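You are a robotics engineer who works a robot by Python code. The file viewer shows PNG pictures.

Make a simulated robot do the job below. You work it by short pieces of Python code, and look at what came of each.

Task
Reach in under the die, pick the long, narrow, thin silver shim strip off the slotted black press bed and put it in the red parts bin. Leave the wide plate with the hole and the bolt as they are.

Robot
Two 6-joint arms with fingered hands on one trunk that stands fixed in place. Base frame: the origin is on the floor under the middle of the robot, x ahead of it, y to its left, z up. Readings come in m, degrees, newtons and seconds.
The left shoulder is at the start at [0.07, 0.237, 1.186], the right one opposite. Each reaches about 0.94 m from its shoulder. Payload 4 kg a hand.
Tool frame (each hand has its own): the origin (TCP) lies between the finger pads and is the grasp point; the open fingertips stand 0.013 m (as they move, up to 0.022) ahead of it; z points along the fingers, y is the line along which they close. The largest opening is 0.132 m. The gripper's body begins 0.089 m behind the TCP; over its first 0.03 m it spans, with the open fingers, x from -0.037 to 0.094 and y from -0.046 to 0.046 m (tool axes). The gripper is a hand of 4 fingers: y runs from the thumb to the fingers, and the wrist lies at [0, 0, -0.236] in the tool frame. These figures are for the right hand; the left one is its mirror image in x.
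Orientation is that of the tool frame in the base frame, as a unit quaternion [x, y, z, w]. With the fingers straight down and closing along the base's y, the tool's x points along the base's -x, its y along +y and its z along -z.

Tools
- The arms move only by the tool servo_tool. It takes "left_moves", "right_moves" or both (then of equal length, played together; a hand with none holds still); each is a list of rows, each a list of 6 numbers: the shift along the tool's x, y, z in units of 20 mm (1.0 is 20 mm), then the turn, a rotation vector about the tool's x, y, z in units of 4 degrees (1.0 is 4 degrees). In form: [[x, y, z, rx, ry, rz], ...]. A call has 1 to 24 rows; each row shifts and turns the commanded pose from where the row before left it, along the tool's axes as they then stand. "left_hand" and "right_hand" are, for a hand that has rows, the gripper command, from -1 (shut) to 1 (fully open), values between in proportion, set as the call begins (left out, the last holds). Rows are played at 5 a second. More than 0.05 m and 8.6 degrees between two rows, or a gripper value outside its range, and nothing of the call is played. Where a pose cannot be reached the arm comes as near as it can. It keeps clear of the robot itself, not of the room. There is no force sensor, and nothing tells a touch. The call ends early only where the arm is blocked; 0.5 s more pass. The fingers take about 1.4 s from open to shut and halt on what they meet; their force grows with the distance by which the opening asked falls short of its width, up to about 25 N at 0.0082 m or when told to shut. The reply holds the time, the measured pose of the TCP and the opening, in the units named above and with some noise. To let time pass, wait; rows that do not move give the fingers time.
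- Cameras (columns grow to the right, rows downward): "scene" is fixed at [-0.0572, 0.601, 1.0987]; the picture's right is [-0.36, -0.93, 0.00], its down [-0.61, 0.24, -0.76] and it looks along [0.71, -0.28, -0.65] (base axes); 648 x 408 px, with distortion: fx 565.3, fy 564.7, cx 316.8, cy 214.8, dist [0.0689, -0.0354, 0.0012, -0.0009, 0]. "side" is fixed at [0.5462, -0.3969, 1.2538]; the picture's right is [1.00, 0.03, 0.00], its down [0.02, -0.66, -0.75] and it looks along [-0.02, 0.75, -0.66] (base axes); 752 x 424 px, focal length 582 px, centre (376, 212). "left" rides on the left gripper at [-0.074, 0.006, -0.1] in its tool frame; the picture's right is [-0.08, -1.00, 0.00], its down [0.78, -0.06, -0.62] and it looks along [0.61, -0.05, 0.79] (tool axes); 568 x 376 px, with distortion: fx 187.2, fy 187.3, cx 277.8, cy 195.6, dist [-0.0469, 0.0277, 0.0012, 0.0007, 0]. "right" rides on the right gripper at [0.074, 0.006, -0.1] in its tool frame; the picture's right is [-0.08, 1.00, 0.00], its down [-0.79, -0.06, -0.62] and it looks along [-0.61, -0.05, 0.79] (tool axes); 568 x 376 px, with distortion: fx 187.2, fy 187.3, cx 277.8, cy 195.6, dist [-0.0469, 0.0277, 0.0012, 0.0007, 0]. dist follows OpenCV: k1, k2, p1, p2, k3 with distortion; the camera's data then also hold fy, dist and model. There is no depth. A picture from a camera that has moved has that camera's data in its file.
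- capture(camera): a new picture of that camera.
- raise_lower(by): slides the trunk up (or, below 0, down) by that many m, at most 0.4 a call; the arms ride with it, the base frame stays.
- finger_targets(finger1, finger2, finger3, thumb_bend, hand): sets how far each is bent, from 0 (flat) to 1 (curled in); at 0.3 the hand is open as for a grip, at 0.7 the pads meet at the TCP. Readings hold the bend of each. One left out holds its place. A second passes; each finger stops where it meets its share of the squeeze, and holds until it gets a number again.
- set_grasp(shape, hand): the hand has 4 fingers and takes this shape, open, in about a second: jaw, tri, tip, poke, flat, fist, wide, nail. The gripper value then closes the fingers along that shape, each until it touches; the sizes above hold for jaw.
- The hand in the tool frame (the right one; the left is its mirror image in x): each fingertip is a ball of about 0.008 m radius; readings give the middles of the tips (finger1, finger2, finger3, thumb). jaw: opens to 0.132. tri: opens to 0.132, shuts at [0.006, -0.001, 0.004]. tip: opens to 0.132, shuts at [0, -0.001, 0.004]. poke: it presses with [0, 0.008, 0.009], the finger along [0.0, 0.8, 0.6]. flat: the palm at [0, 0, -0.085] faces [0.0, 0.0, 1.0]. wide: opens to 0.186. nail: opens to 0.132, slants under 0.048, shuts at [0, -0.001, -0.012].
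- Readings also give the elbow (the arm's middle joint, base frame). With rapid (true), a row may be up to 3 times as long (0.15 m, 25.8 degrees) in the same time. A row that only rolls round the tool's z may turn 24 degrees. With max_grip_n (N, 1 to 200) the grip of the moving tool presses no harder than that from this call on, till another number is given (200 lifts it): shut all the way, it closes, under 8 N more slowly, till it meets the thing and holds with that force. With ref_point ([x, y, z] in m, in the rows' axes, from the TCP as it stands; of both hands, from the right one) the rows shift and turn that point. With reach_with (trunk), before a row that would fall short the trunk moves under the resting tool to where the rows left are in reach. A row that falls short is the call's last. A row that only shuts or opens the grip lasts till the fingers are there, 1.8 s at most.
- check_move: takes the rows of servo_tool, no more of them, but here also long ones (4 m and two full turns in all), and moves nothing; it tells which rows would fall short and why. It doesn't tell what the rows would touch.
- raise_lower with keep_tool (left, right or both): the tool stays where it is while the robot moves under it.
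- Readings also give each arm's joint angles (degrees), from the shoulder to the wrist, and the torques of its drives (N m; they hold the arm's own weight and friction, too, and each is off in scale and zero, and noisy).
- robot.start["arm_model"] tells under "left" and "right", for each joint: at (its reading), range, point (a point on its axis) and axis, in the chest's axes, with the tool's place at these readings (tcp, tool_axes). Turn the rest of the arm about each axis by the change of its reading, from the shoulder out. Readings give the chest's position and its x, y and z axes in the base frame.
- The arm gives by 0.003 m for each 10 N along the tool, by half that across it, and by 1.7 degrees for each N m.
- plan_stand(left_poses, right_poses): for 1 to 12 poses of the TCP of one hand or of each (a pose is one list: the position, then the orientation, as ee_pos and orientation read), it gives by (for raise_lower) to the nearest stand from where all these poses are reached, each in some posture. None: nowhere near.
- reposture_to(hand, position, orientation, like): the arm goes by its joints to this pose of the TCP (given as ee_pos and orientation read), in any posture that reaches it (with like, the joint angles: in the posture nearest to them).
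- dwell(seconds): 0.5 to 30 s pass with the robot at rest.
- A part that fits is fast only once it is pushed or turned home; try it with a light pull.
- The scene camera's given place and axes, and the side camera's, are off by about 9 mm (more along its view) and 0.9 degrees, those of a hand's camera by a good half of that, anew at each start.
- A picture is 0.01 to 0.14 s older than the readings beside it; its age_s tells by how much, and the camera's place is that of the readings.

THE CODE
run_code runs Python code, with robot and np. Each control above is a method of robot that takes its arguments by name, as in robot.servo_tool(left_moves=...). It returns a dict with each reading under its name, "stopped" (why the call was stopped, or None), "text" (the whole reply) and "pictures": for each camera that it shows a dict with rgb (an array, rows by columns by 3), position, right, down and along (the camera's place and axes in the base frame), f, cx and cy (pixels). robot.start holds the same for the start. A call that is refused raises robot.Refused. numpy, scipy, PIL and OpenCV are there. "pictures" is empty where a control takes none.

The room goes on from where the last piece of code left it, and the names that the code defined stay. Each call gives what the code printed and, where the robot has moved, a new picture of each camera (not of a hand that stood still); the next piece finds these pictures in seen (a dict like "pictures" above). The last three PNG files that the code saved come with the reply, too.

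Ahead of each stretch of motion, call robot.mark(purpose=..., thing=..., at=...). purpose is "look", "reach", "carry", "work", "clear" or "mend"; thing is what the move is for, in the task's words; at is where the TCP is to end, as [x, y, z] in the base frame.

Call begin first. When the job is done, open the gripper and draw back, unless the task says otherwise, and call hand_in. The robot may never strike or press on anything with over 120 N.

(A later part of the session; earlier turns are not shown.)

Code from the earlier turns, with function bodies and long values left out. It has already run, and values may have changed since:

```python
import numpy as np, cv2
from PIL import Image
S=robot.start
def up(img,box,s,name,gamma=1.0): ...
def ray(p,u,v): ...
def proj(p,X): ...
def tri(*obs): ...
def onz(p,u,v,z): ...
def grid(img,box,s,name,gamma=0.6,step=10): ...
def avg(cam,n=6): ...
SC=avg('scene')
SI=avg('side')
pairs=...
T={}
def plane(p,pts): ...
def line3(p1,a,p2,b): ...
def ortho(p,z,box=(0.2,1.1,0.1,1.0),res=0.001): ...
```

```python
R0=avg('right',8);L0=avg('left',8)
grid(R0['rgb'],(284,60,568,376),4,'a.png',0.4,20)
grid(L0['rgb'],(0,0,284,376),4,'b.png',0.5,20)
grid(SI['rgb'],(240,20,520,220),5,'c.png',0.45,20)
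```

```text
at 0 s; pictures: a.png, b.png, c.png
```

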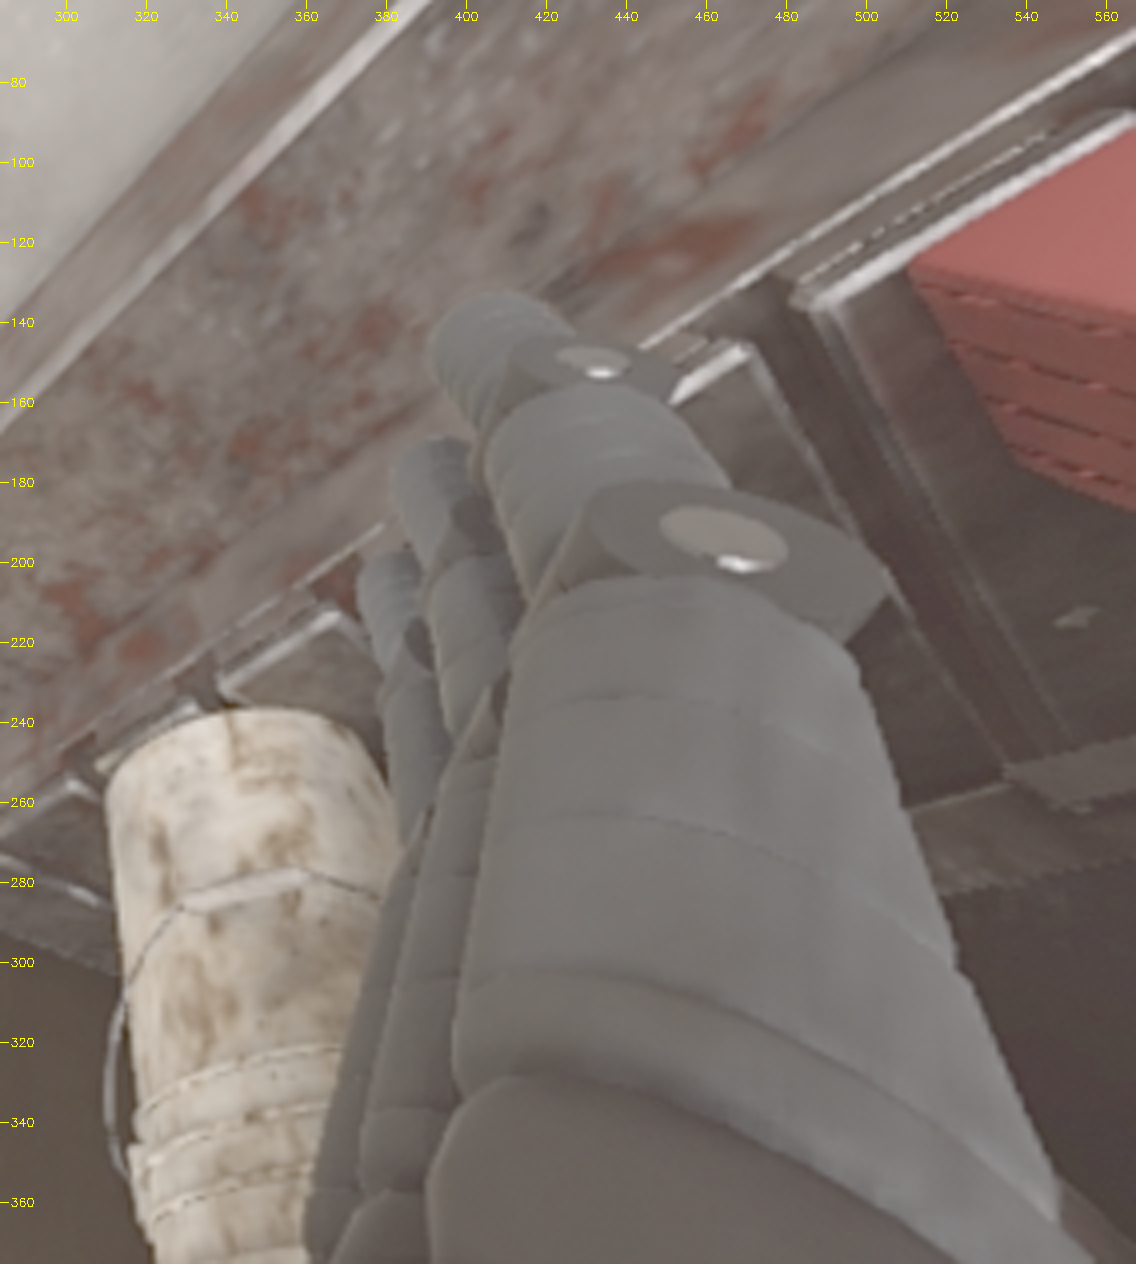

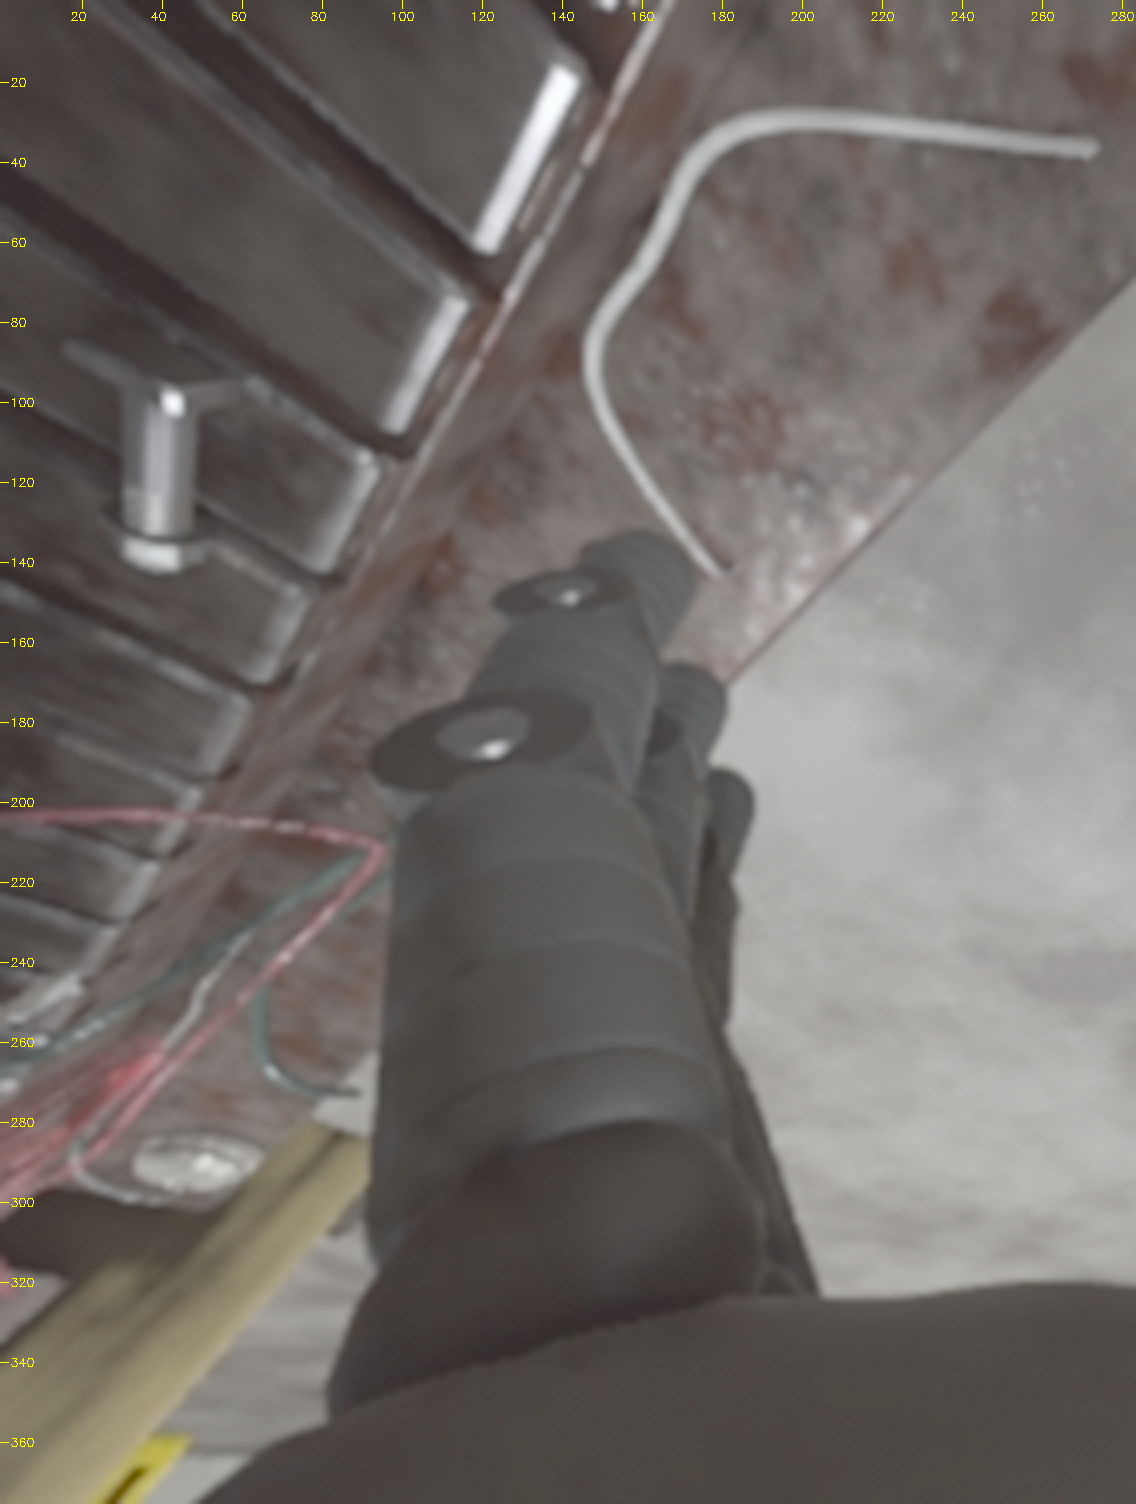

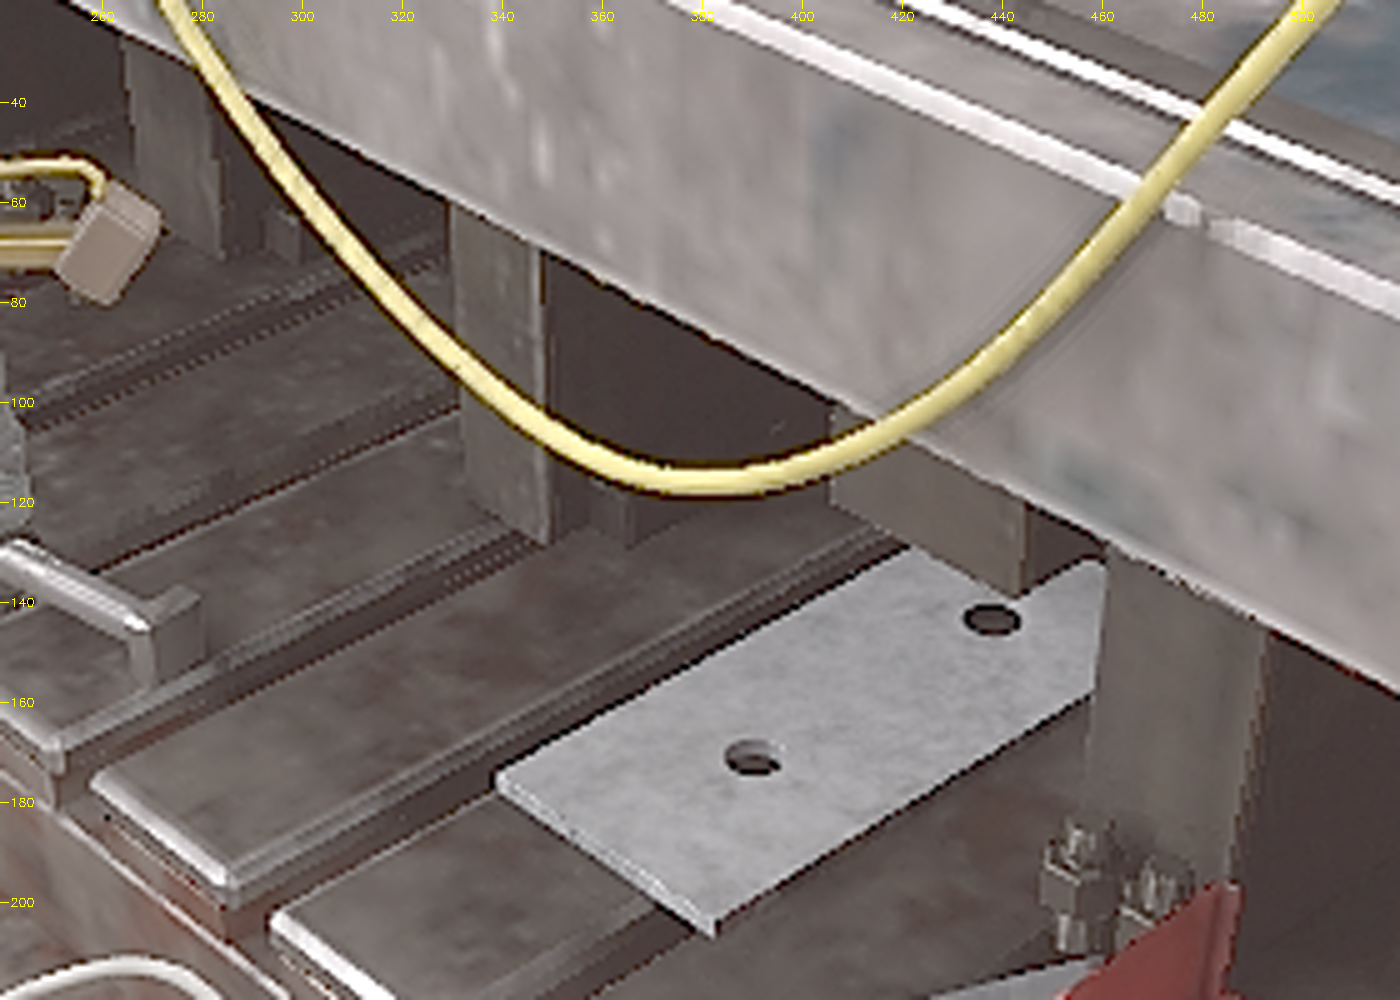

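```python
from scipy.spatial.transform import Rotation as Rot
from scipy.interpolate import splprep, splev
def UV(X):
    X=np.array(X);a=np.radians(44.)
    return np.array([X[0]*np.cos(a)+X[1]*np.sin(a),-X[0]*np.sin(a)+X[1]*np.cos(a),X[2]])
def curve(pts,n=300):
    t,_=splprep(np.array(pts,float).T,s=0,k=2);return np.array(splev(np.linspace(0,1,n),t)).T
def match(p1,q,p2,C):
    best=min(((tri((p1,*q),(p2,*c)),c) for c in C),key=lambda r:r[0][1][0]);return best
yl=curve([(263,0),(275,23),(290,47),(310,73),(335,97),(360,112),(382,116)])
yr=curve([(382,116),(405,112),(430,97),(450,80),(470,57),(500,22),(521,0)])
for q in [(343,2),(347,17),(356,30)]:
    (X,e),c=match(SC,q,SI,yl);print('yl',X,UV(X),e[0],c)
for q in [(385,35),(398,25),(409,3)]:
    (X,e),c=match(SC,q,SI,yr);print('yr',X,UV(X),e[0],c)
wh=curve([(198,250),(199,243),(230,223),(266,212),(290,226),(310,242),(315,270),(315,320),(316,361)])
for q in [(179,143),(160,120),(148,90),(160,67),(170,43),(195,30),(235,33),(273,37)]:
    (X,e),c=match(L0,q,SI,wh);print('white',X,UV(X),round(e[0],4),c)
for nm,p,q in [('blk',SI,(405,120)),('blk',SI,(443,138)),('postB',SI,(332,117)),('postB',SI,(348,128)),('postA',SI,(283,72)),('postA',SI,(267,64)),('sc',SC,(262,128)),('sc',SC,(277,121)),('sc post',SC,(94,291)),('R',R0,(536,253)),('R',R0,(553,262)),('R',R0,(510,263)),('R',R0,(520,283))]:
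    X=onz(p,*q,0.333);print(nm,X,UV(X))
for k in T: print(k,UV(T[k]))
def tips(r,h):
    R=Rot.from_quat(r[h+'_orientation']);return np.array(r[h+'_ee_pos'])+R.apply(r[h+'_fingertips'])
print(proj(SI,tips(S,'left')));print(proj(SC,tips(S,'right')));print(proj(L0,tips(S,'left')));print(proj(R0,tips(S,'right')))
grid(SC['rgb'],(360,70,480,250),6,'a.png',0.5,10)
grid(SC['rgb'],(220,60,340,180),8,'b.png',0.4,10)
```

```text
yl [0.3645 0.4137 0.9283] [0.5495 0.0444 0.9283] 8.666119514965506e-05 [265.7929   5.736 ]
yl [0.3742 0.4053 0.9115] [0.5508 0.0316 0.9115] 8.480179291213842e-05 [273.0757  19.5773]
yl [0.3909 0.3884 0.8911] [0.551  0.0079 0.8911] 1.7726950411063034e-05 [284.3548  38.4821]
yr [0.5295 0.2885 0.821 ] [ 0.5813 -0.1603  0.821 ] 0.00643898421978955 [382. 116.]
yr [0.5296 0.2723 0.8308] [ 0.5701 -0.1721  0.8308] 0.006710363660321665 [382. 116.]
yr [0.5334 0.2537 0.848 ] [ 0.56  -0.188  0.848] 0.0008277826029236878 [382. 116.]
white [0.0664 0.6408 0.2268] [0.4929 0.4148 0.2268] 0.0013 [198.9264 243.2369]
white [0.1686 0.6411 0.3031] [0.5666 0.3441 0.3031] 0.0004 [233.6851 221.3877]
white [0.2585 0.6162 0.3578] [0.614  0.2636 0.3578] 0.0001 [266.0835 212.0159]
white [ 0.1111  1.6948 -1.7925] [ 1.2572  1.1419 -1.7925] 0.0002 [315.8868 358.4343]
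white [0.3537 0.6434 0.1214] [0.7014 0.2171 0.1214] 0.0001 [315.1284 273.4512]
white [0.3825 0.4937 0.3101] [0.6181 0.0895 0.3101] 0.0001 [314.7921 265.5456]
white [0.3874 0.4138 0.2453] [0.5661 0.0286 0.2453] 0.0001 [315.006  312.5552]
white [0.3695 0.3064 0.6148] [ 0.4787 -0.0363  0.6148] 0.0002 [281.5739 220.0696]
blk [0.5859 1.0627 0.333 ] [1.1597 0.3574 0.333 ]
blk [0.6918 0.9726 0.333 ] [1.1733 0.2191 0.333 ]
postB [0.3712 1.0724 0.333 ] [1.012  0.5136 0.333 ]
postB [0.4222 1.0152 0.333 ] [1.0089 0.437  0.333 ]
postA [0.1852 1.3436 0.333 ] [1.0666 0.8379 0.333 ]
postA [0.1227 1.3981 0.333 ] [1.0595 0.9205 0.333 ]
sc [1.1319 0.2851 0.333 ] [ 1.0123 -0.5811  0.333 ]
sc [1.15   0.2395 0.333 ] [ 0.9936 -0.6266  0.333 ]
sc post [0.7205 0.7221 0.333 ] [1.0199 0.0189 0.333 ]
R [1.2352 0.7553 0.333 ] [ 1.4132 -0.3147  0.333 ]
R [1.2987 0.8524 0.333 ] [ 1.5263 -0.289   0.333 ]
R [1.3108 0.7179 0.333 ] [ 1.4416 -0.3941  0.333 ]
R [1.4872 0.8677 0.333 ] [ 1.6725 -0.4089  0.333 ]
stripA [0.7919 0.0573 0.3337]
stripB [0.7846 0.0371 0.3329]
platecorner [0.8542 0.1189 0.343 ]
hole [0.9596 0.2024 0.3427]
bin_nl [ 0.7044 -0.1203  0.4608]
bin_nr [ 0.7154 -0.2682  0.4566]
bin_fl [ 0.9421 -0.1103  0.4542]
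rib1corner [0.7134 0.0073 0.3235]
rib2corner [ 0.7137 -0.0276  0.3261]
stud1 [0.9831 0.0006 0.3273]
[[234.5071 117.0686]
 [220.3171 116.5985]
 [205.3196 116.2392]
 [194.0592 176.1336]]
[[626.1498  60.1919]
 [615.1964  54.4613]
 [605.4575  48.6133]
 [687.6483  38.765 ]]
[[160.9846 149.4896]
 [169.1998 179.6236]
 [178.268  205.5959]
 [384.3877 194.1225]]
[[398.6701 145.9998]
 [388.1983 178.233 ]
 [378.2948 204.2301]
 [171.0961 192.5864]]
at 0 s; pictures: a.png, b.png
```

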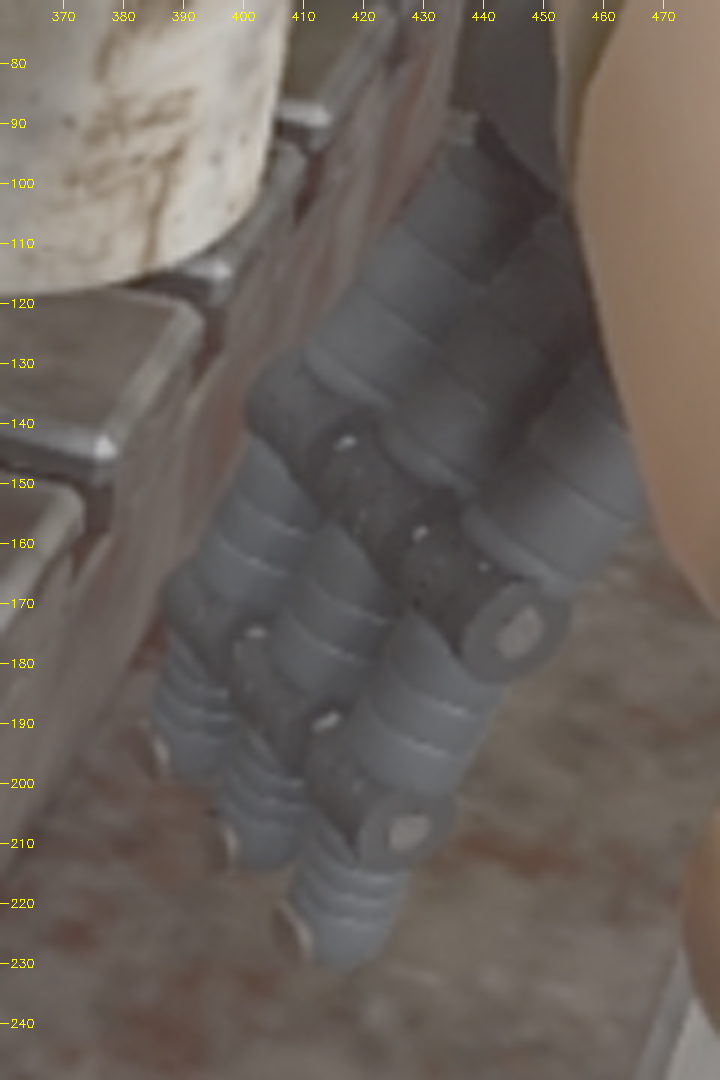

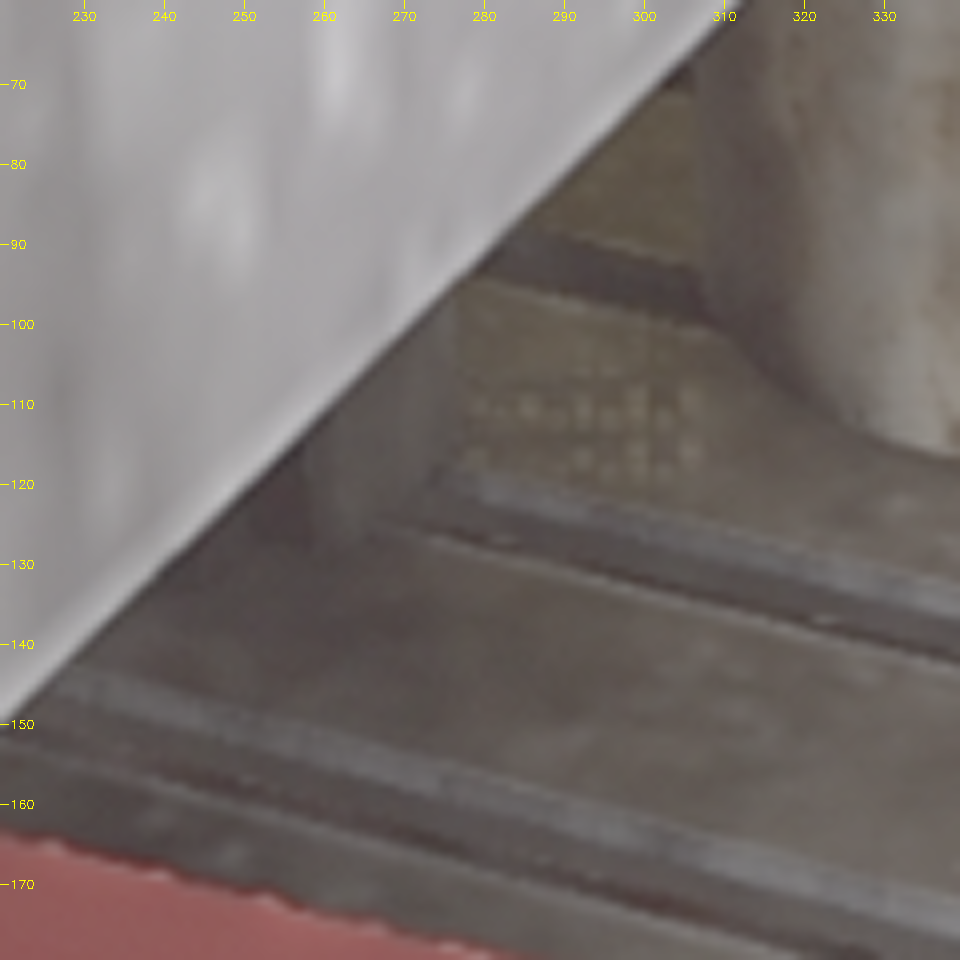

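```python
from scipy.optimize import least_squares
AM=S['arm_model']['left']
def fk(q,chest=np.array([0.0007,0,1.1853]),m=AM):
    R=np.eye(3);t=np.zeros(3);pts=[]
    for i in range(7):
        p=np.array(m['point'][i]);a=np.array(m['axis'][i],float)
        pts.append(R@p+t+chest)
        if np.linalg.norm(a)<0.5: continue
        Ri=Rot.from_rotvec(a/np.linalg.norm(a)*np.radians(q[i]-m['at'][i])).as_matrix()
        t=t+R@(p-Ri@p);R=R@Ri
    return R@np.array(m['tcp'])+t+chest,R@np.array(m['tool_axes']).T,np.array(pts)
idx=[0,1,3,4,5,6];rng=np.array(AM['range'])[idx]
def ik(p,R,q0,zc):
    ch=np.array([0.0007,0,zc])
    def f(x):
        q=np.zeros(7);q[idx]=x;pp,RR,_=fk(q,ch)
        return np.r_[(pp-p),0.2*Rot.from_matrix(RR@R.T).as_rotvec()]
    s=least_squares(f,np.clip(np.array(q0)[idx],rng[:,0]+1e-3,rng[:,1]-1e-3),bounds=(rng[:,0],rng[:,1]))
    q=np.zeros(7);q[idx]=s.x;return q,np.linalg.norm(s.fun)
Rdown=Rot.from_quat([0,1,0,0]).as_matrix()
def Rz(a): return Rot.from_euler('z',a,degrees=True).as_matrix()
for zc in [0.75,0.70,0.65,0.6]:
    for nm,p,yaw in [('pick',[0.632,0.62,0.335],22),('pickup',[0.632,0.62,0.49],22),('overbin',[0.727,0.44,0.49],46),('inbin',[0.727,0.44,0.35],46)]:
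        q,e=ik(np.array(p),Rz(yaw)@Rdown,[60,30,0,40,0,-100,90],zc)
        print(zc,nm,np.round(q),round(e,4),fk(q,np.array([0,0,zc]))[2][3])
print(proj(SC,tips(S,'left')))
```

```text
0.75 pick [ 66.  33.   0.  10.  13. -80.  79.] 0.0002 [0.357  0.4328 0.6587]
0.75 pickup [  64.   37.    0.   39.   16. -107.   83.] 0.0 [0.3423 0.4504 0.6531]
0.75 overbin [  71.   18.    0.   34.    6. -105.  121.] 0.0 [0.4016 0.3472 0.6663]
0.75 inbin [ 71.  17.   0.  10.   6. -81. 119.] 0.0026 [0.4039 0.3401 0.6665]
0.7 pick [ 59.  35.   0.  30.  17. -94.  82.] 0.0 [0.3382 0.4419 0.577 ]
0.7 pickup [  69.   37.    0.   39.   13. -112.   82.] 0.0 [0.3499 0.4503 0.6279]
0.7 overbin [  75.   18.    0.   34.    5. -109.  120.] 0.0 [0.407  0.3472 0.642 ]
0.7 inbin [ 67.  17.   0.  25.   7. -93. 120.] 0.0 [0.3973 0.3437 0.597 ]
0.65 pick [  60.   36.    0.   36.   17. -101.   83.] 0.0 [0.3372 0.4474 0.5343]
0.65 pickup [  76.   36.    0.   37.    9. -115.   81.] 0.0 [0.3584 0.4476 0.6104]
0.65 overbin [  81.   18.    0.   31.    3. -112.  120.] 0.0 [0.4117 0.3457 0.6272]
0.65 inbin [  68.   18.    0.   32.    7. -101.  121.] 0.0 [0.3981 0.3462 0.5525]
0.6 pick [  64.   37.    0.   39.   16. -107.   83.] 0.0 [0.3416 0.4503 0.5011]
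0.6 pickup [  86.   35.    0.   28.    2. -115.   78.] 0.0021 [0.3655 0.441  0.6122]
0.6 overbin [  89.   17.    0.   22.    0. -112.  119.] 0.0 [0.4123 0.3428 0.6283]
0.6 inbin [  71.   18.    0.   34.    6. -106.  121.] 0.0 [0.4026 0.3473 0.5207]
[[408.0927 185.4046]
 [418.5209 200.0815]
 [432.2336 214.6107]
 [556.3571 163.5679]]
at 0 s; pictures: none, as the robot has not moved
```

```python
def adj(p,d):
    q=dict(p);R=Rot.from_rotvec(d[3:]);q['position']=p['position']+d[:3]
    for k in('right','down','along'): q[k]=R.apply(p[k])
    return q
lt=tips(S,'left');rt=tips(S,'right')
known=[('sc',lt[0],(393,192.5)),('sc',lt[1],(404,207)),('sc',lt[2],(416,223)),
       ('si',lt[0],(240,119)),('si',lt[1],(225.5,119)),('si',lt[2],(211,119)),('si',lt[3],(200.5,180))]
obs={k:{'sc':a,'si':b} for k,(a,b) in pairs.items() if k not in('rib1corner','rib2corner')}
obs['bin_br']={'si':(465.5,330),'R':(510.5,126)}
obs['cableend']={'si':(198.5,250),'L':(181,141)}
obs['cableend2']={'si':(316,361),'L':(273,37)}
obs['r3']={'si':(477.5,343.5),'R':(490,134.5),'sc':(322,232)}
obs['r4']={'si':(495,358),'R':(469,147),'sc':(327.5,219.5)}
obs['r0']={'si':(324.5,226),'L':(141,18)}
obs['r0b']={'si':(295.5,204),'L':(121,61)}
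obs['rm1']={'si':(284.5,194.5),'L':(114,75)}
obs['rm1b']={'si':(260,176),'L':(98,106)}
obs['r2']={'si':(380.5,269.5),'sc':(256,329.5)}
cams={'sc':SC,'si':SI,'L':L0,'R':R0};cn=list(cams)
ks=list(obs);X0=np.array([tri(*[(cams[c],*q) for c,q in obs[k].items()])[0] for k in ks])
bedpts=['r3','r4','r0','r0b','rm1','rm1b','r2']
def res(x,show=False):
    C={c:adj(cams[c],x[6*i:6*i+6]) for i,c in enumerate(cn)};X=x[24:].reshape(-1,3);r=[]
    for i,c in enumerate(cn):
        s=1 if i<2 else .6
        r+=list(x[6*i:6*i+3]/(.006*s))+list(x[6*i+3:6*i+6]/(np.radians(.55)*s))
    for c,P3,q in known: r+=list((proj(C[c],P3)[0]-q)/1.5)
    for k,P3 in zip(ks,X):
        for c,q in obs[k].items():
            e=proj(C[c],P3)[0]-q;r+=list(e/1.0)
            if show: print(k,c,np.round(e,1))
    z=np.array([X[ks.index(k)][2] for k in bedpts]);r+=list((z-z.mean())/.002)
    return np.array(r)
sol=least_squares(res,np.r_[np.zeros(24),X0.ravel()],loss='soft_l1',x_scale=.01)
res(sol.x,True);print(sol.x[:24].reshape(4,6))
SCa,SIa=adj(SC,sol.x[:6]),adj(SI,sol.x[6:12]);dSC,dSI=sol.x[:6],sol.x[6:12]
for k,X in zip(ks,sol.x[24:].reshape(-1,3)): print(k,X,UV(X))
X,d,s=line3(SCa,[(40,325.5),(162,206),(347,25)],SIa,[(216,0),(330,58.5),(400,95),(560,179),(700,252)]);print('low',X,UV(X),d)
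for q in [(343,2),(347,17),(356,30),(373,37)]:
    (X,e),c=match(SCa,q,SIa,np.vstack([yl,yr]));print('yl',X,UV(X),e[0],c)
```

```text
stripA sc [-0.1 -0.1]
stripA si [-0.1  0.1]
stripB sc [0.1 0.1]
stripB si [ 0.1 -0.1]
platecorner sc [-0. -0.]
platecorner si [-0.  0.]
hole sc [0.2 0.2]
hole si [ 0.3 -0.4]
bin_nl sc [0.1 0.1]
bin_nl si [ 0.1 -0.1]
bin_nr sc [0. 0.]
bin_nr si [ 0. -0.]
bin_fl sc [-0.4 -0.6]
bin_fl si [-0.5  0.8]
stud1 sc [0.1 0.2]
stud1 si [ 0.2 -0.2]
bin_br si [0.5 0.3]
bin_br R [ 0.2 -0.4]
cableend si [0.6 0.2]
cableend L [-0.   1.6]
cableend2 si [-0.2  0. ]
cableend2 L [-0.1 -0.2]
r3 si [-0.7  0.5]
r3 R [-0.3  0.1]
r3 sc [-0.9 -0.1]
r4 si [ 0.  -0.6]
r4 R [-0.1  0.4]
r4 sc [0.6 0.3]
r0 si [-0.1 -0.4]
r0 L [ 0.2 -0.1]
r0b si [-0.1 -0.2]
r0b L [ 0.1 -0.1]
rm1 si [0.1 0.7]
rm1 L [-0.4  0.3]
rm1b si [-0.2  0.1]
rm1b L [-0.1 -0.1]
r2 si [ 0.2 -0.5]
r2 sc [0.3 0.1]
[[-0.0013 -0.0066  0.0027 -0.0214  0.0032  0.0003]
 [-0.0082  0.0022  0.0012  0.0011  0.0019 -0.0007]
 [-0.0002  0.0006  0.0019  0.003   0.0023  0.0008]
 [ 0.0004 -0.0003  0.0003  0.     -0.0006 -0.0004]]
stripA [0.5176 0.5714 0.3528] [0.7693 0.0515 0.3528]
stripB [0.5264 0.5522 0.3522] [0.7622 0.0316 0.3522]
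platecorner [0.5195 0.6575 0.3609] [0.8305 0.1121 0.3609]
hole [0.537  0.7886 0.3596] [0.9341 0.1942 0.3596]
bin_nl [0.5783 0.3877 0.4778] [ 0.6853 -0.1228  0.4778]
bin_nr [0.6868 0.2901 0.475 ] [ 0.6955 -0.2684  0.475 ]
bin_fl [0.739  0.5571 0.4687] [ 0.9185 -0.1126  0.4687]
stud1 [0.6911 0.6617 0.3449] [ 0.9568 -0.0041  0.3449]
bin_br [0.6881 0.3015 0.3483] [ 0.7044 -0.2611  0.3483]
cableend [0.0495 0.6535 0.1958] [0.4896 0.4357 0.1958]
cableend2 [0.3875 0.3189 0.2093] [ 0.5003 -0.0397  0.2093]
r3 [0.7056 0.2702 0.3484] [ 0.6953 -0.2958  0.3484]
r4 [0.7364 0.2426 0.3468] [ 0.6983 -0.337   0.3468]
r0 [0.3876 0.5913 0.3471] [0.6895 0.1561 0.3471]
r0b [0.3103 0.667  0.3472] [0.6865 0.2642 0.3472]
rm1 [0.2797 0.6979 0.3476] [0.686  0.3077 0.3476]
rm1b [0.2052 0.7726 0.3474] [0.6843 0.4133 0.3474]
r2 [0.5207 0.4585 0.347 ] [ 0.6931 -0.0319  0.347 ]
low [0.4039 0.3911 0.8869] [0.5622 0.0007 0.8869] [ 0.7189 -0.695  -0.0141]
yl [0.5826 0.3039 0.8463] [ 0.6302 -0.1861  0.8463] 5.594944364376508e-05 [424.6718 100.8652]
yl [0.3684 0.3967 0.9188] [0.5406 0.0294 0.9188] 8.689175457054521e-05 [273.0757  19.5773]
yl [0.3849 0.3795 0.8989] [0.5405 0.0056 0.8989] 1.2549070368837318e-05 [284.3548  38.4821]
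yl [0.4122 0.3476 0.8771] [ 0.5379 -0.0363  0.8771] 2.164576027976276e-05 [302.1182  63.5423]
at 0 s; pictures: none, as the robot has not moved
```

```python
for q in [(10,90),(110,190),(208,296),(272,368)]:
    X=onz(SIa,*q,0.2);print('step',X,UV(X))
cs=np.array([onz(SCa,*q,0.352) for q in [(122.3,280.5),(133.8,274),(198.5,341.5),(187.6,349.3)]]);print(cs,cs.mean(0),UV(cs.mean(0)))
print('post',[UV(onz(SCa,*q,0.35)) for q in [(94,291),(116,291),(133,273)]])
robot.mark(purpose='reach',thing='shim strip',at=[0.617,0.60,0.355])
r=robot.set_grasp(shape='nail',hand='left');print(r['text'])
```

```text
step [-0.8464  1.4443  0.2   ] [0.3944 1.6269 0.2   ]
step [-0.2684  0.885   0.2   ] [0.4217 0.8231 0.2   ]
step [0.1121 0.498  0.2   ] [0.4265 0.2804 0.2   ]
step [0.2958 0.3054 0.2   ] [0.425  0.0142 0.2   ]
[[0.7037 0.6487 0.352 ]
 [0.7127 0.628  0.352 ]
 [0.5267 0.5522 0.352 ]
 [0.518  0.5713 0.352 ]] [0.6153 0.6    0.352 ] [0.8594 0.0042 0.352 ]
post [array([0.9855, 0.0166, 0.35  ]), array([0.9519, 0.0007, 0.35  ]), array([ 0.9533, -0.0461,  0.35  ])]
time: 0.9
left_ee_pos: [0.2816, 0.2943, 0.7769]
left_orientation: [0.0, 1.0, 0.0, 0.0]
left_width: 0.1317
left_shape: nail
left_bend: [0.05, 0.3, 0.05, 0.25]
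left_fingertips: [[-0.0234, 0.0985, -0.0095], [-0.0003, 0.0747, 0.0056], [0.0227, 0.0987, -0.0088], [-0.0003, -0.0763, 0.0029]]
left_joint angles: [-21.1, 33.8, 0.0, 143.5, 34.6, -114.1, 119.3]
left_joint torques: [2.03, 6.52, 0.05, 6.1, 0.01, 0.05, 0.08]
left_elbow: [-0.0079, 0.4331, 0.8987]
right_ee_pos: [0.578, -0.2363, 0.6955]
right_orientation: [0.0, 1.0, 0.0, 0.0]
right_width: 0.132
right_shape: jaw
right_bend: [0.3, 0.3, 0.3, 0.3]
right_fingertips: [[0.0229, 0.0741, 0.0051], [0.0, 0.0744, 0.0053], [-0.0227, 0.0734, 0.0051], [0.0001, -0.0748, 0.0043]]
right_joint angles: [23.4, 0.0, 0.0, 82.3, 0.0, -105.7, -90.0]
right_joint torques: [11.48, -1.1, 0.02, 11.84, -0.04, -0.03, -0.17]
right_elbow: [0.2406, -0.2394, 0.8691]
trunk travel left (down, up): [-0.668, 0.272]
chest position: [0.0007, -0.0001, 1.1853]
chest axes: [[1.0, 0.0, -0.0003], [0.0, 1.0, 0.0], [0.0003, 0.0, 1.0]]
at 1 s; pictures: scene, side
```

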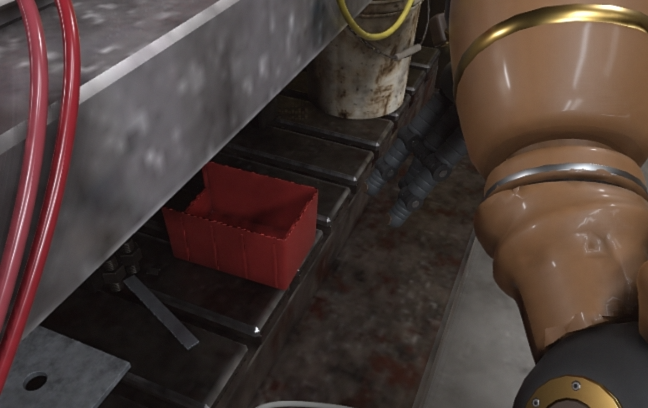

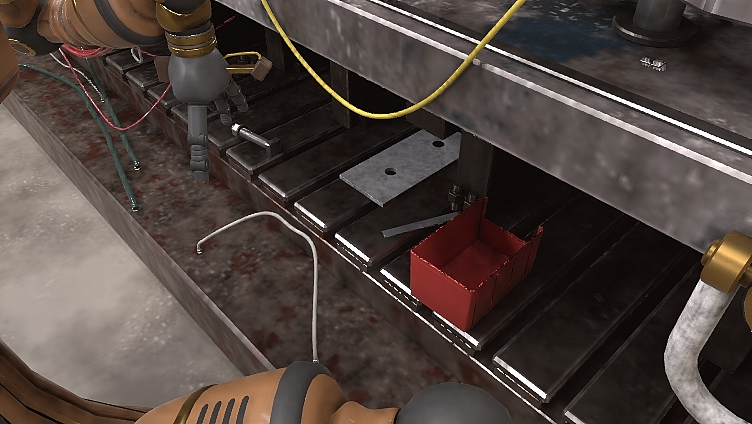

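```python
c0=cs.mean(0);dirv=(cs[0]+cs[1]-cs[2]-cs[3])/2;Ls=np.linalg.norm(dirv);dirv/=Ls;yaw_s=np.degrees(np.arctan2(dirv[1],dirv[0]));print(Ls,yaw_s)
binb=[onz(SCa,174,256.5,0.35),onz(SCa,281,289,0.35)];print('bin bottom',[UV(x) for x in binb])
pl=[onz(SCa,129.5,362,0.36),onz(SCa,41,325,0.36)];print('plate',[UV(x) for x in pl])
for nm,yaw in (('A',yaw_s),('B',yaw_s-180)):
    R=Rz(yaw)@Rdown
    for pt in [(-.032,.111,0),(.032,.111,0),(-.094,.02,-.1),(-.094,-.02,-.1),(0.05,0,-.12)]:
        print(nm,pt,UV(c0+R@np.array(pt)))
# stud top
o,rr=ray(SIa,455,185);t=(0.662-o[1])/rr[1];print('stud top',o+t*rr)
for q in [(260,55),(272,65),(261,80),(250,73),(155,56),(158,81)]:
    o,rr=ray(SIa,*q);t=(0.29-o[1])/rr[1];X=o+t*rr;print('cam body',Rdown.T@(X-np.array(S['left_ee_pos'])))
for q in [(405,120),(443,138)]:
    o,rr=ray(SIa,*q)
    print([UV(o+rr*(z-o[2])/rr[2]).round(3) for z in (0.36,0.45,0.5,0.6,0.7)])
Ln=avg('left',3);grid(Ln['rgb'],(0,0,568,376),2,'a.png',0.6,40)
```

```text
0.20097004924611353 22.38812350150008
bin bottom [array([ 0.9128, -0.1121,  0.35  ]), array([ 0.6963, -0.1262,  0.35  ])]
plate [array([0.831 , 0.1117, 0.36  ]), array([1.0024, 0.1141, 0.36  ])]
A (-0.032, 0.111, 0) [0.9301 0.0956 0.352 ]
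A (0.032, 0.111, 0) [0.8705 0.1192 0.352 ]
A (-0.094, 0.02, -0.1) [ 0.9542 -0.0118  0.452 ]
A (-0.094, -0.02, -0.1) [ 0.9394 -0.049   0.452 ]
A (0.05, 0, -0.12) [0.8129 0.0226 0.472 ]
B (-0.032, 0.111, 0) [ 0.7888 -0.0872  0.352 ]
B (0.032, 0.111, 0) [ 0.8483 -0.1108  0.352 ]
B (-0.094, 0.02, -0.1) [0.7647 0.0202 0.452 ]
B (-0.094, -0.02, -0.1) [0.7794 0.0574 0.452 ]
B (0.05, 0, -0.12) [ 0.9059 -0.0142  0.472 ]
stud top [0.6869 0.662  0.4171]
cam body [-0.0875 -0.0043 -0.1407]
cam body [-0.1012 -0.0043 -0.127 ]
cam body [-0.0841 -0.0043 -0.1053]
cam body [-0.071  -0.0043 -0.1152]
cam body [ 0.0482 -0.0043 -0.1375]
cam body [ 0.0533 -0.0043 -0.1019]
[array([1.128, 0.339, 0.36 ]), array([1.026, 0.239, 0.45 ]), array([0.969, 0.183, 0.5  ]), array([0.856, 0.072, 0.6  ]), array([ 0.742, -0.04 ,  0.7  ])]
[array([1.141, 0.204, 0.36 ]), array([1.038, 0.117, 0.45 ]), array([0.98 , 0.069, 0.5  ]), array([ 0.865, -0.027,  0.6  ]), array([ 0.75 , -0.123,  0.7  ])]
at 1 s; pictures: a.png
```

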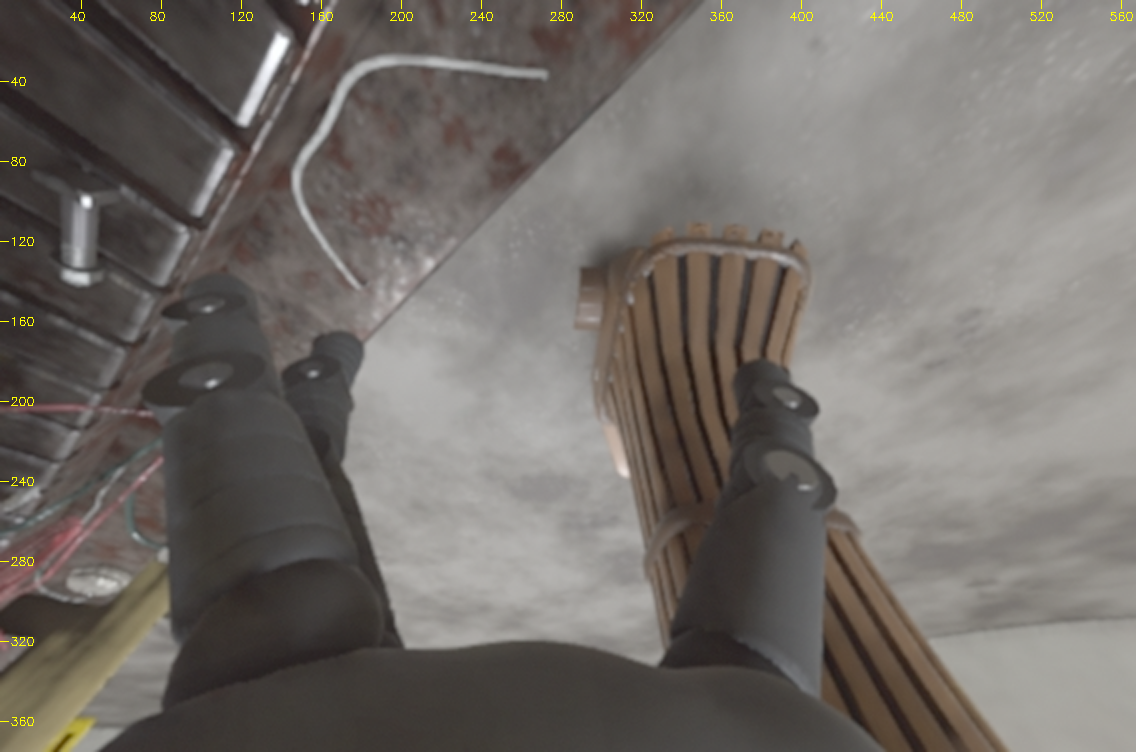

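```python
aU=np.radians(44.);eu=np.array([np.cos(aU),np.sin(aU),0]);ev=np.array([-np.sin(aU),np.cos(aU),0]);ez=np.array([0,0,1.])
def W(u,v,z): return u*eu+v*ev+z*ez
def ori(yaw,tilt=0): return Rot.from_rotvec(-ev*np.radians(tilt)).as_matrix()@Rz(yaw)@Rdown
def pose(r,h='left'): return np.array(r[h+'_ee_pos']),Rot.from_quat(r[h+'_orientation']).as_matrix()
def rows_of(p,R,path):
    out=[]
    for p2,R2 in path:
        d=R.T@(p2-p);w=Rot.from_matrix(R.T@R2).as_rotvec(degrees=True)
        assert np.linalg.norm(d)<0.0499 and np.linalg.norm(w)<8.58,(d,w)
        out.append([float(x) for x in np.r_[d/0.02,w/4]]);p,R=p2,R2
    return out
def ease(n,k=2):
    w=np.ones(n)
    for i in range(k): w[i]=w[-1-i]=(i+1)/(k+1)
    return np.cumsum(w)/w.sum()
def trace(path,q,zc,every=2):
    for i,(p,R) in enumerate(path):
        q,e=ik(p,R,q,zc);pts=fk(q,np.array([0,0,zc]))[2]
        if i%every==0 or i==len(path)-1 or e>1e-3: print(i,np.round(q),round(e,4),'tcp',UV(p).round(3),'elb',UV(pts[3]).round(2),'wr',UV(pts[5]).round(3))
    return q
X,e=tri((SIa,120,128),(adj(L0,sol.x[12:18]),93,212));print('red loop',UV(X),e)
p0,R0_=pose(r);p0=p0-0.22*ez
w0=p0-0.236*R0_[:,2];w1=W(0.48,0.035,0.785)
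path1=[]
for s in ease(20):
    R=ori(-136*s,40*s);path1.append((w0+(w1-w0)*s+0.236*R[:,2],R))
q=trace(path1,r['left_joint angles'],1.185-0.22)
rows_of(p0,R0_,path1)
pa,Ra=path1[-1];pa=pa-0.21*ez;pb=W(0.84,0.012,0.385)
path2=[(pa+(pb-pa)*s,ori(-136-21.6*s,40*(1-s))) for s in ease(10)]
q=trace(path2,q,1.185-0.43)
for p,y in [(W(.859,.004,.352),-157.6),(W(.83,.02,.5),-157.6),(W(.805,-.19,.5),-133.5),(W(.805,-.19,.36),-133.5)]:
    q=trace([(p,ori(y))],q,.755)
```

```text
red loop [0.5669 1.058  0.2312] [0.002968408990320803, 0.002968408990321034]
0 [ -21.   35.    0.  143.   35. -113.  117.] 0.0 tcp [0.411 0.016 0.557] elb [0.3  0.32 0.68] wr [0.408 0.017 0.793]
2 [ -21.   38.    0.  143.   33. -110.  105.] 0.0 tcp [0.433 0.018 0.557] elb [0.31 0.33 0.69] wr [0.415 0.019 0.792]
4 [ -21.   41.    0.  142.   31. -107.   90.] 0.0 tcp [0.46  0.02  0.558] elb [0.33 0.34 0.7 ] wr [0.423 0.021 0.791]
6 [ -21.   44.    0.  141.   29. -104.   75.] 0.0 tcp [0.486 0.022 0.561] elb [0.34 0.34 0.71] wr [0.431 0.023 0.791]
8 [ -21.   47.    0.  140.   27. -101.   61.] 0.0 tcp [0.512 0.024 0.565] elb [0.35 0.35 0.72] wr [0.439 0.025 0.79 ]
10 [-21.  49.   0. 139.  24. -98.  46.] 0.0 tcp [0.537 0.027 0.57 ] elb [0.36 0.36 0.74] wr [0.447 0.027 0.789]
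12 [-21.  52.   0. 137.  22. -95.  32.] 0.0 tcp [0.562 0.029 0.577] elb [0.37 0.36 0.75] wr [0.455 0.029 0.788]
14 [-21.  54.   0. 136.  19. -92.  18.] 0.0 tcp [0.586 0.031 0.585] elb [0.38 0.36 0.76] wr [0.463 0.031 0.787]
16 [-21.  56.   0. 135.  16. -90.   3.] 0.0 tcp [0.609 0.033 0.594] elb [0.39 0.37 0.77] wr [0.471 0.033 0.786]
18 [-21.  58.   0. 134.  13. -88.  -8.] 0.0 tcp [0.628 0.035 0.602] elb [0.4  0.37 0.77] wr [0.478 0.035 0.785]
19 [-21.  58.   0. 134.  13. -87. -11.] 0.0 tcp [0.632 0.035 0.604] elb [0.4  0.37 0.78] wr [0.479 0.035 0.785]
0 [-20.  59.   0. 132.  17. -87. -12.] 0.0 tcp [0.64  0.034 0.394] elb [0.41 0.37 0.57] wr [0.493 0.034 0.579]
2 [-10.  60.   0. 122.  31. -87. -25.] 0.0 tcp [0.684 0.029 0.392] elb [0.43 0.34 0.57] wr [0.565 0.03  0.597]
4 [  6.  53.   0. 106.  38. -93. -47.] 0.0 tcp [0.736 0.023 0.39 ] elb [0.45 0.29 0.54] wr [0.655 0.024 0.612]
6 [  22.   45.    0.   85.   37. -101.  -68.] 0.0 tcp [0.788 0.018 0.387] elb [0.48 0.22 0.53] wr [0.746 0.018 0.62 ]
8 [  39.   39.    0.   62.   30. -104.  -85.] 0.0 tcp [0.831 0.013 0.385] elb [0.51 0.15 0.56] wr [0.824 0.013 0.622]
9 [  43.   38.    0.   56.   28. -103.  -89.] 0.0 tcp [0.84  0.012 0.385] elb [0.52 0.13 0.57] wr [0.84  0.012 0.621]
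0 [ 48.  35.   0.  42.  23. -96. -93.] 0.0 tcp [0.859 0.004 0.352] elb [0.53 0.1  0.58] wr [0.859 0.004 0.588]
0 [  46.   43.    0.   67.   34. -115.  -85.] 0.0114 tcp [0.83 0.02 0.5 ] elb [0.54 0.15 0.6 ] wr [0.825 0.029 0.731]
0 [  64.   18.    0.   47.    8. -112.  -56.] 0.0 tcp [ 0.805 -0.19   0.5  ] elb [ 0.52 -0.02  0.64] wr [ 0.805 -0.19   0.736]
0 [ 58.  16.   0.  35.   9. -95. -57.] 0.0 tcp [ 0.805 -0.19   0.36 ] elb [ 0.51 -0.02  0.6 ] wr [ 0.805 -0.19   0.596]
at 1 s; pictures: none, as the robot has not moved
```

```python
robot.mark(purpose='reach',thing='shim strip',at=[0.615,0.60,0.355])
r=robot.raise_lower(by=-0.22);print(r['stopped'],r['left_ee_pos'],r['chest position'])
p0,R0_=pose(r);w0=p0-0.236*R0_[:,2];w1=W(0.485,0.03,0.785)
path1=[]
for s in ease(20):
    R=ori(-136*s,40*s);path1.append((w0+(w1-w0)*s+0.236*R[:,2],R))
rows=rows_of(p0,R0_,path1)
c=robot.check_move(left_moves=rows);print(c['text'])
```

```text
None [0.2826, 0.2942, 0.5579] [0.0008, 0.0001, 0.9661]
every row is in reach
left fingertips at the last pose, as now bent (base frame): [[0.49, 0.372, 0.597], [0.49, 0.413, 0.599], [0.515, 0.397, 0.627], [0.385, 0.52, 0.6]]
at 4 s; pictures: scene, right, left, side
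```

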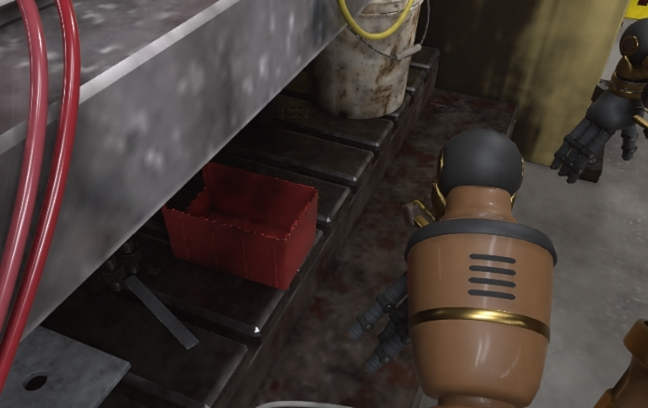

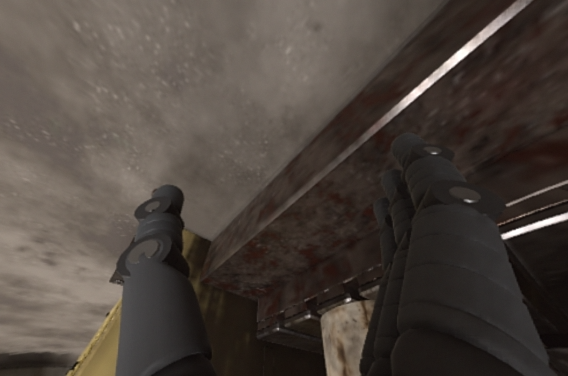

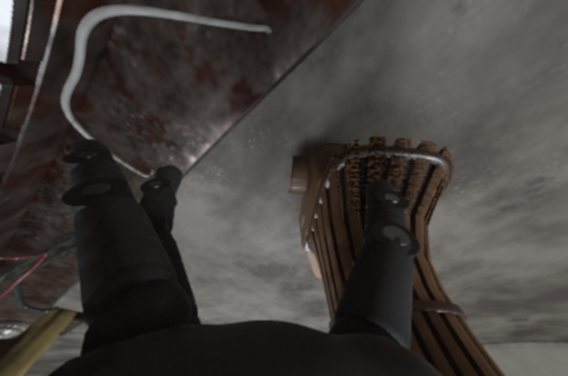

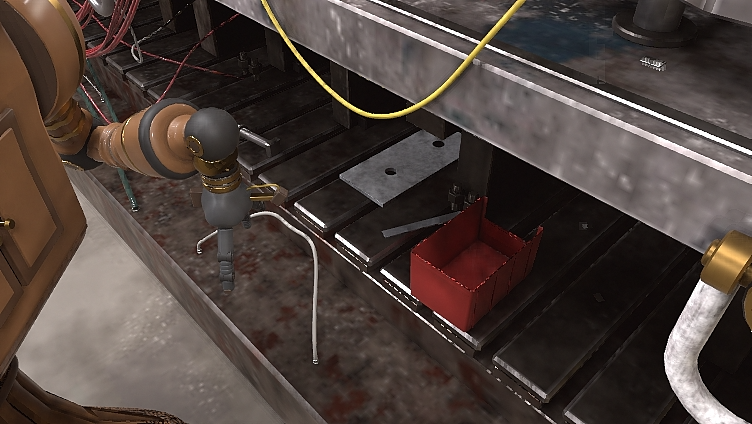

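```python
LOG=[]
LOG.append((r,avg('scene',3),avg('side',3)))
r=robot.servo_tool(left_moves=rows);print(r['text'])
cmd=path1[-1]
L1=avg('left',8);LOG.append((r,avg('scene',3),avg('side',3)))
im=(np.clip(L1['rgb']/255,0,1)**0.5*255).astype(np.uint8)[::-1,::-1]
Image.fromarray(cv2.resize(im,None,fx=3,fy=3,interpolation=cv2.INTER_CUBIC)).save('a.png')
```

```text
time: 8.6
left_ee_pos: [0.4363, 0.4629, 0.6025]
left_orientation: [0.87, 0.355, 0.317, -0.129]
left_width: 0.1317
left_shape: nail
left_bend: [0.0, 0.3, 0.0, 0.3]
left_fingertips: [[-0.023, 0.1031, -0.0124], [-0.0003, 0.0747, 0.0056], [0.0228, 0.103, -0.012], [-0.0001, -0.0761, 0.0039]]
left_joint angles: [-19.3, 54.0, 0.0, 133.0, 11.3, -88.5, -14.2]
left_joint torques: [4.54, 10.65, 0.07, 4.65, -0.6, 0.28, 0.13]
left_elbow: [0.03, 0.5246, 0.7584]
right_ee_pos: [0.5788, -0.2372, 0.4758]
right_orientation: [0.0, 1.0, 0.0, 0.0]
right_width: 0.132
right_shape: jaw
right_bend: [0.3, 0.3, 0.3, 0.3]
right_fingertips: [[0.0229, 0.0741, 0.0051], [0.0, 0.0744, 0.0053], [-0.0227, 0.0734, 0.0051], [0.0001, -0.0748, 0.0043]]
right_joint angles: [23.5, 0.0, 0.0, 82.3, -0.1, -105.7, -90.0]
right_joint torques: [11.8, -0.82, -0.03, 11.96, -0.02, -0.03, -0.2]
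right_elbow: [0.2409, -0.2369, 0.6492]
left joints allow a turn about the tool's z of: [150.0, -180.0]
trunk travel left (down, up): [-0.448, 0.492]
chest position: [0.0009, 0.0002, 0.966]
chest axes: [[1.0, 0.0, -0.0003], [0.0, 1.0, -0.0001], [0.0003, 0.0001, 1.0]]
at 9 s; pictures: scene, left, side, a.png
```

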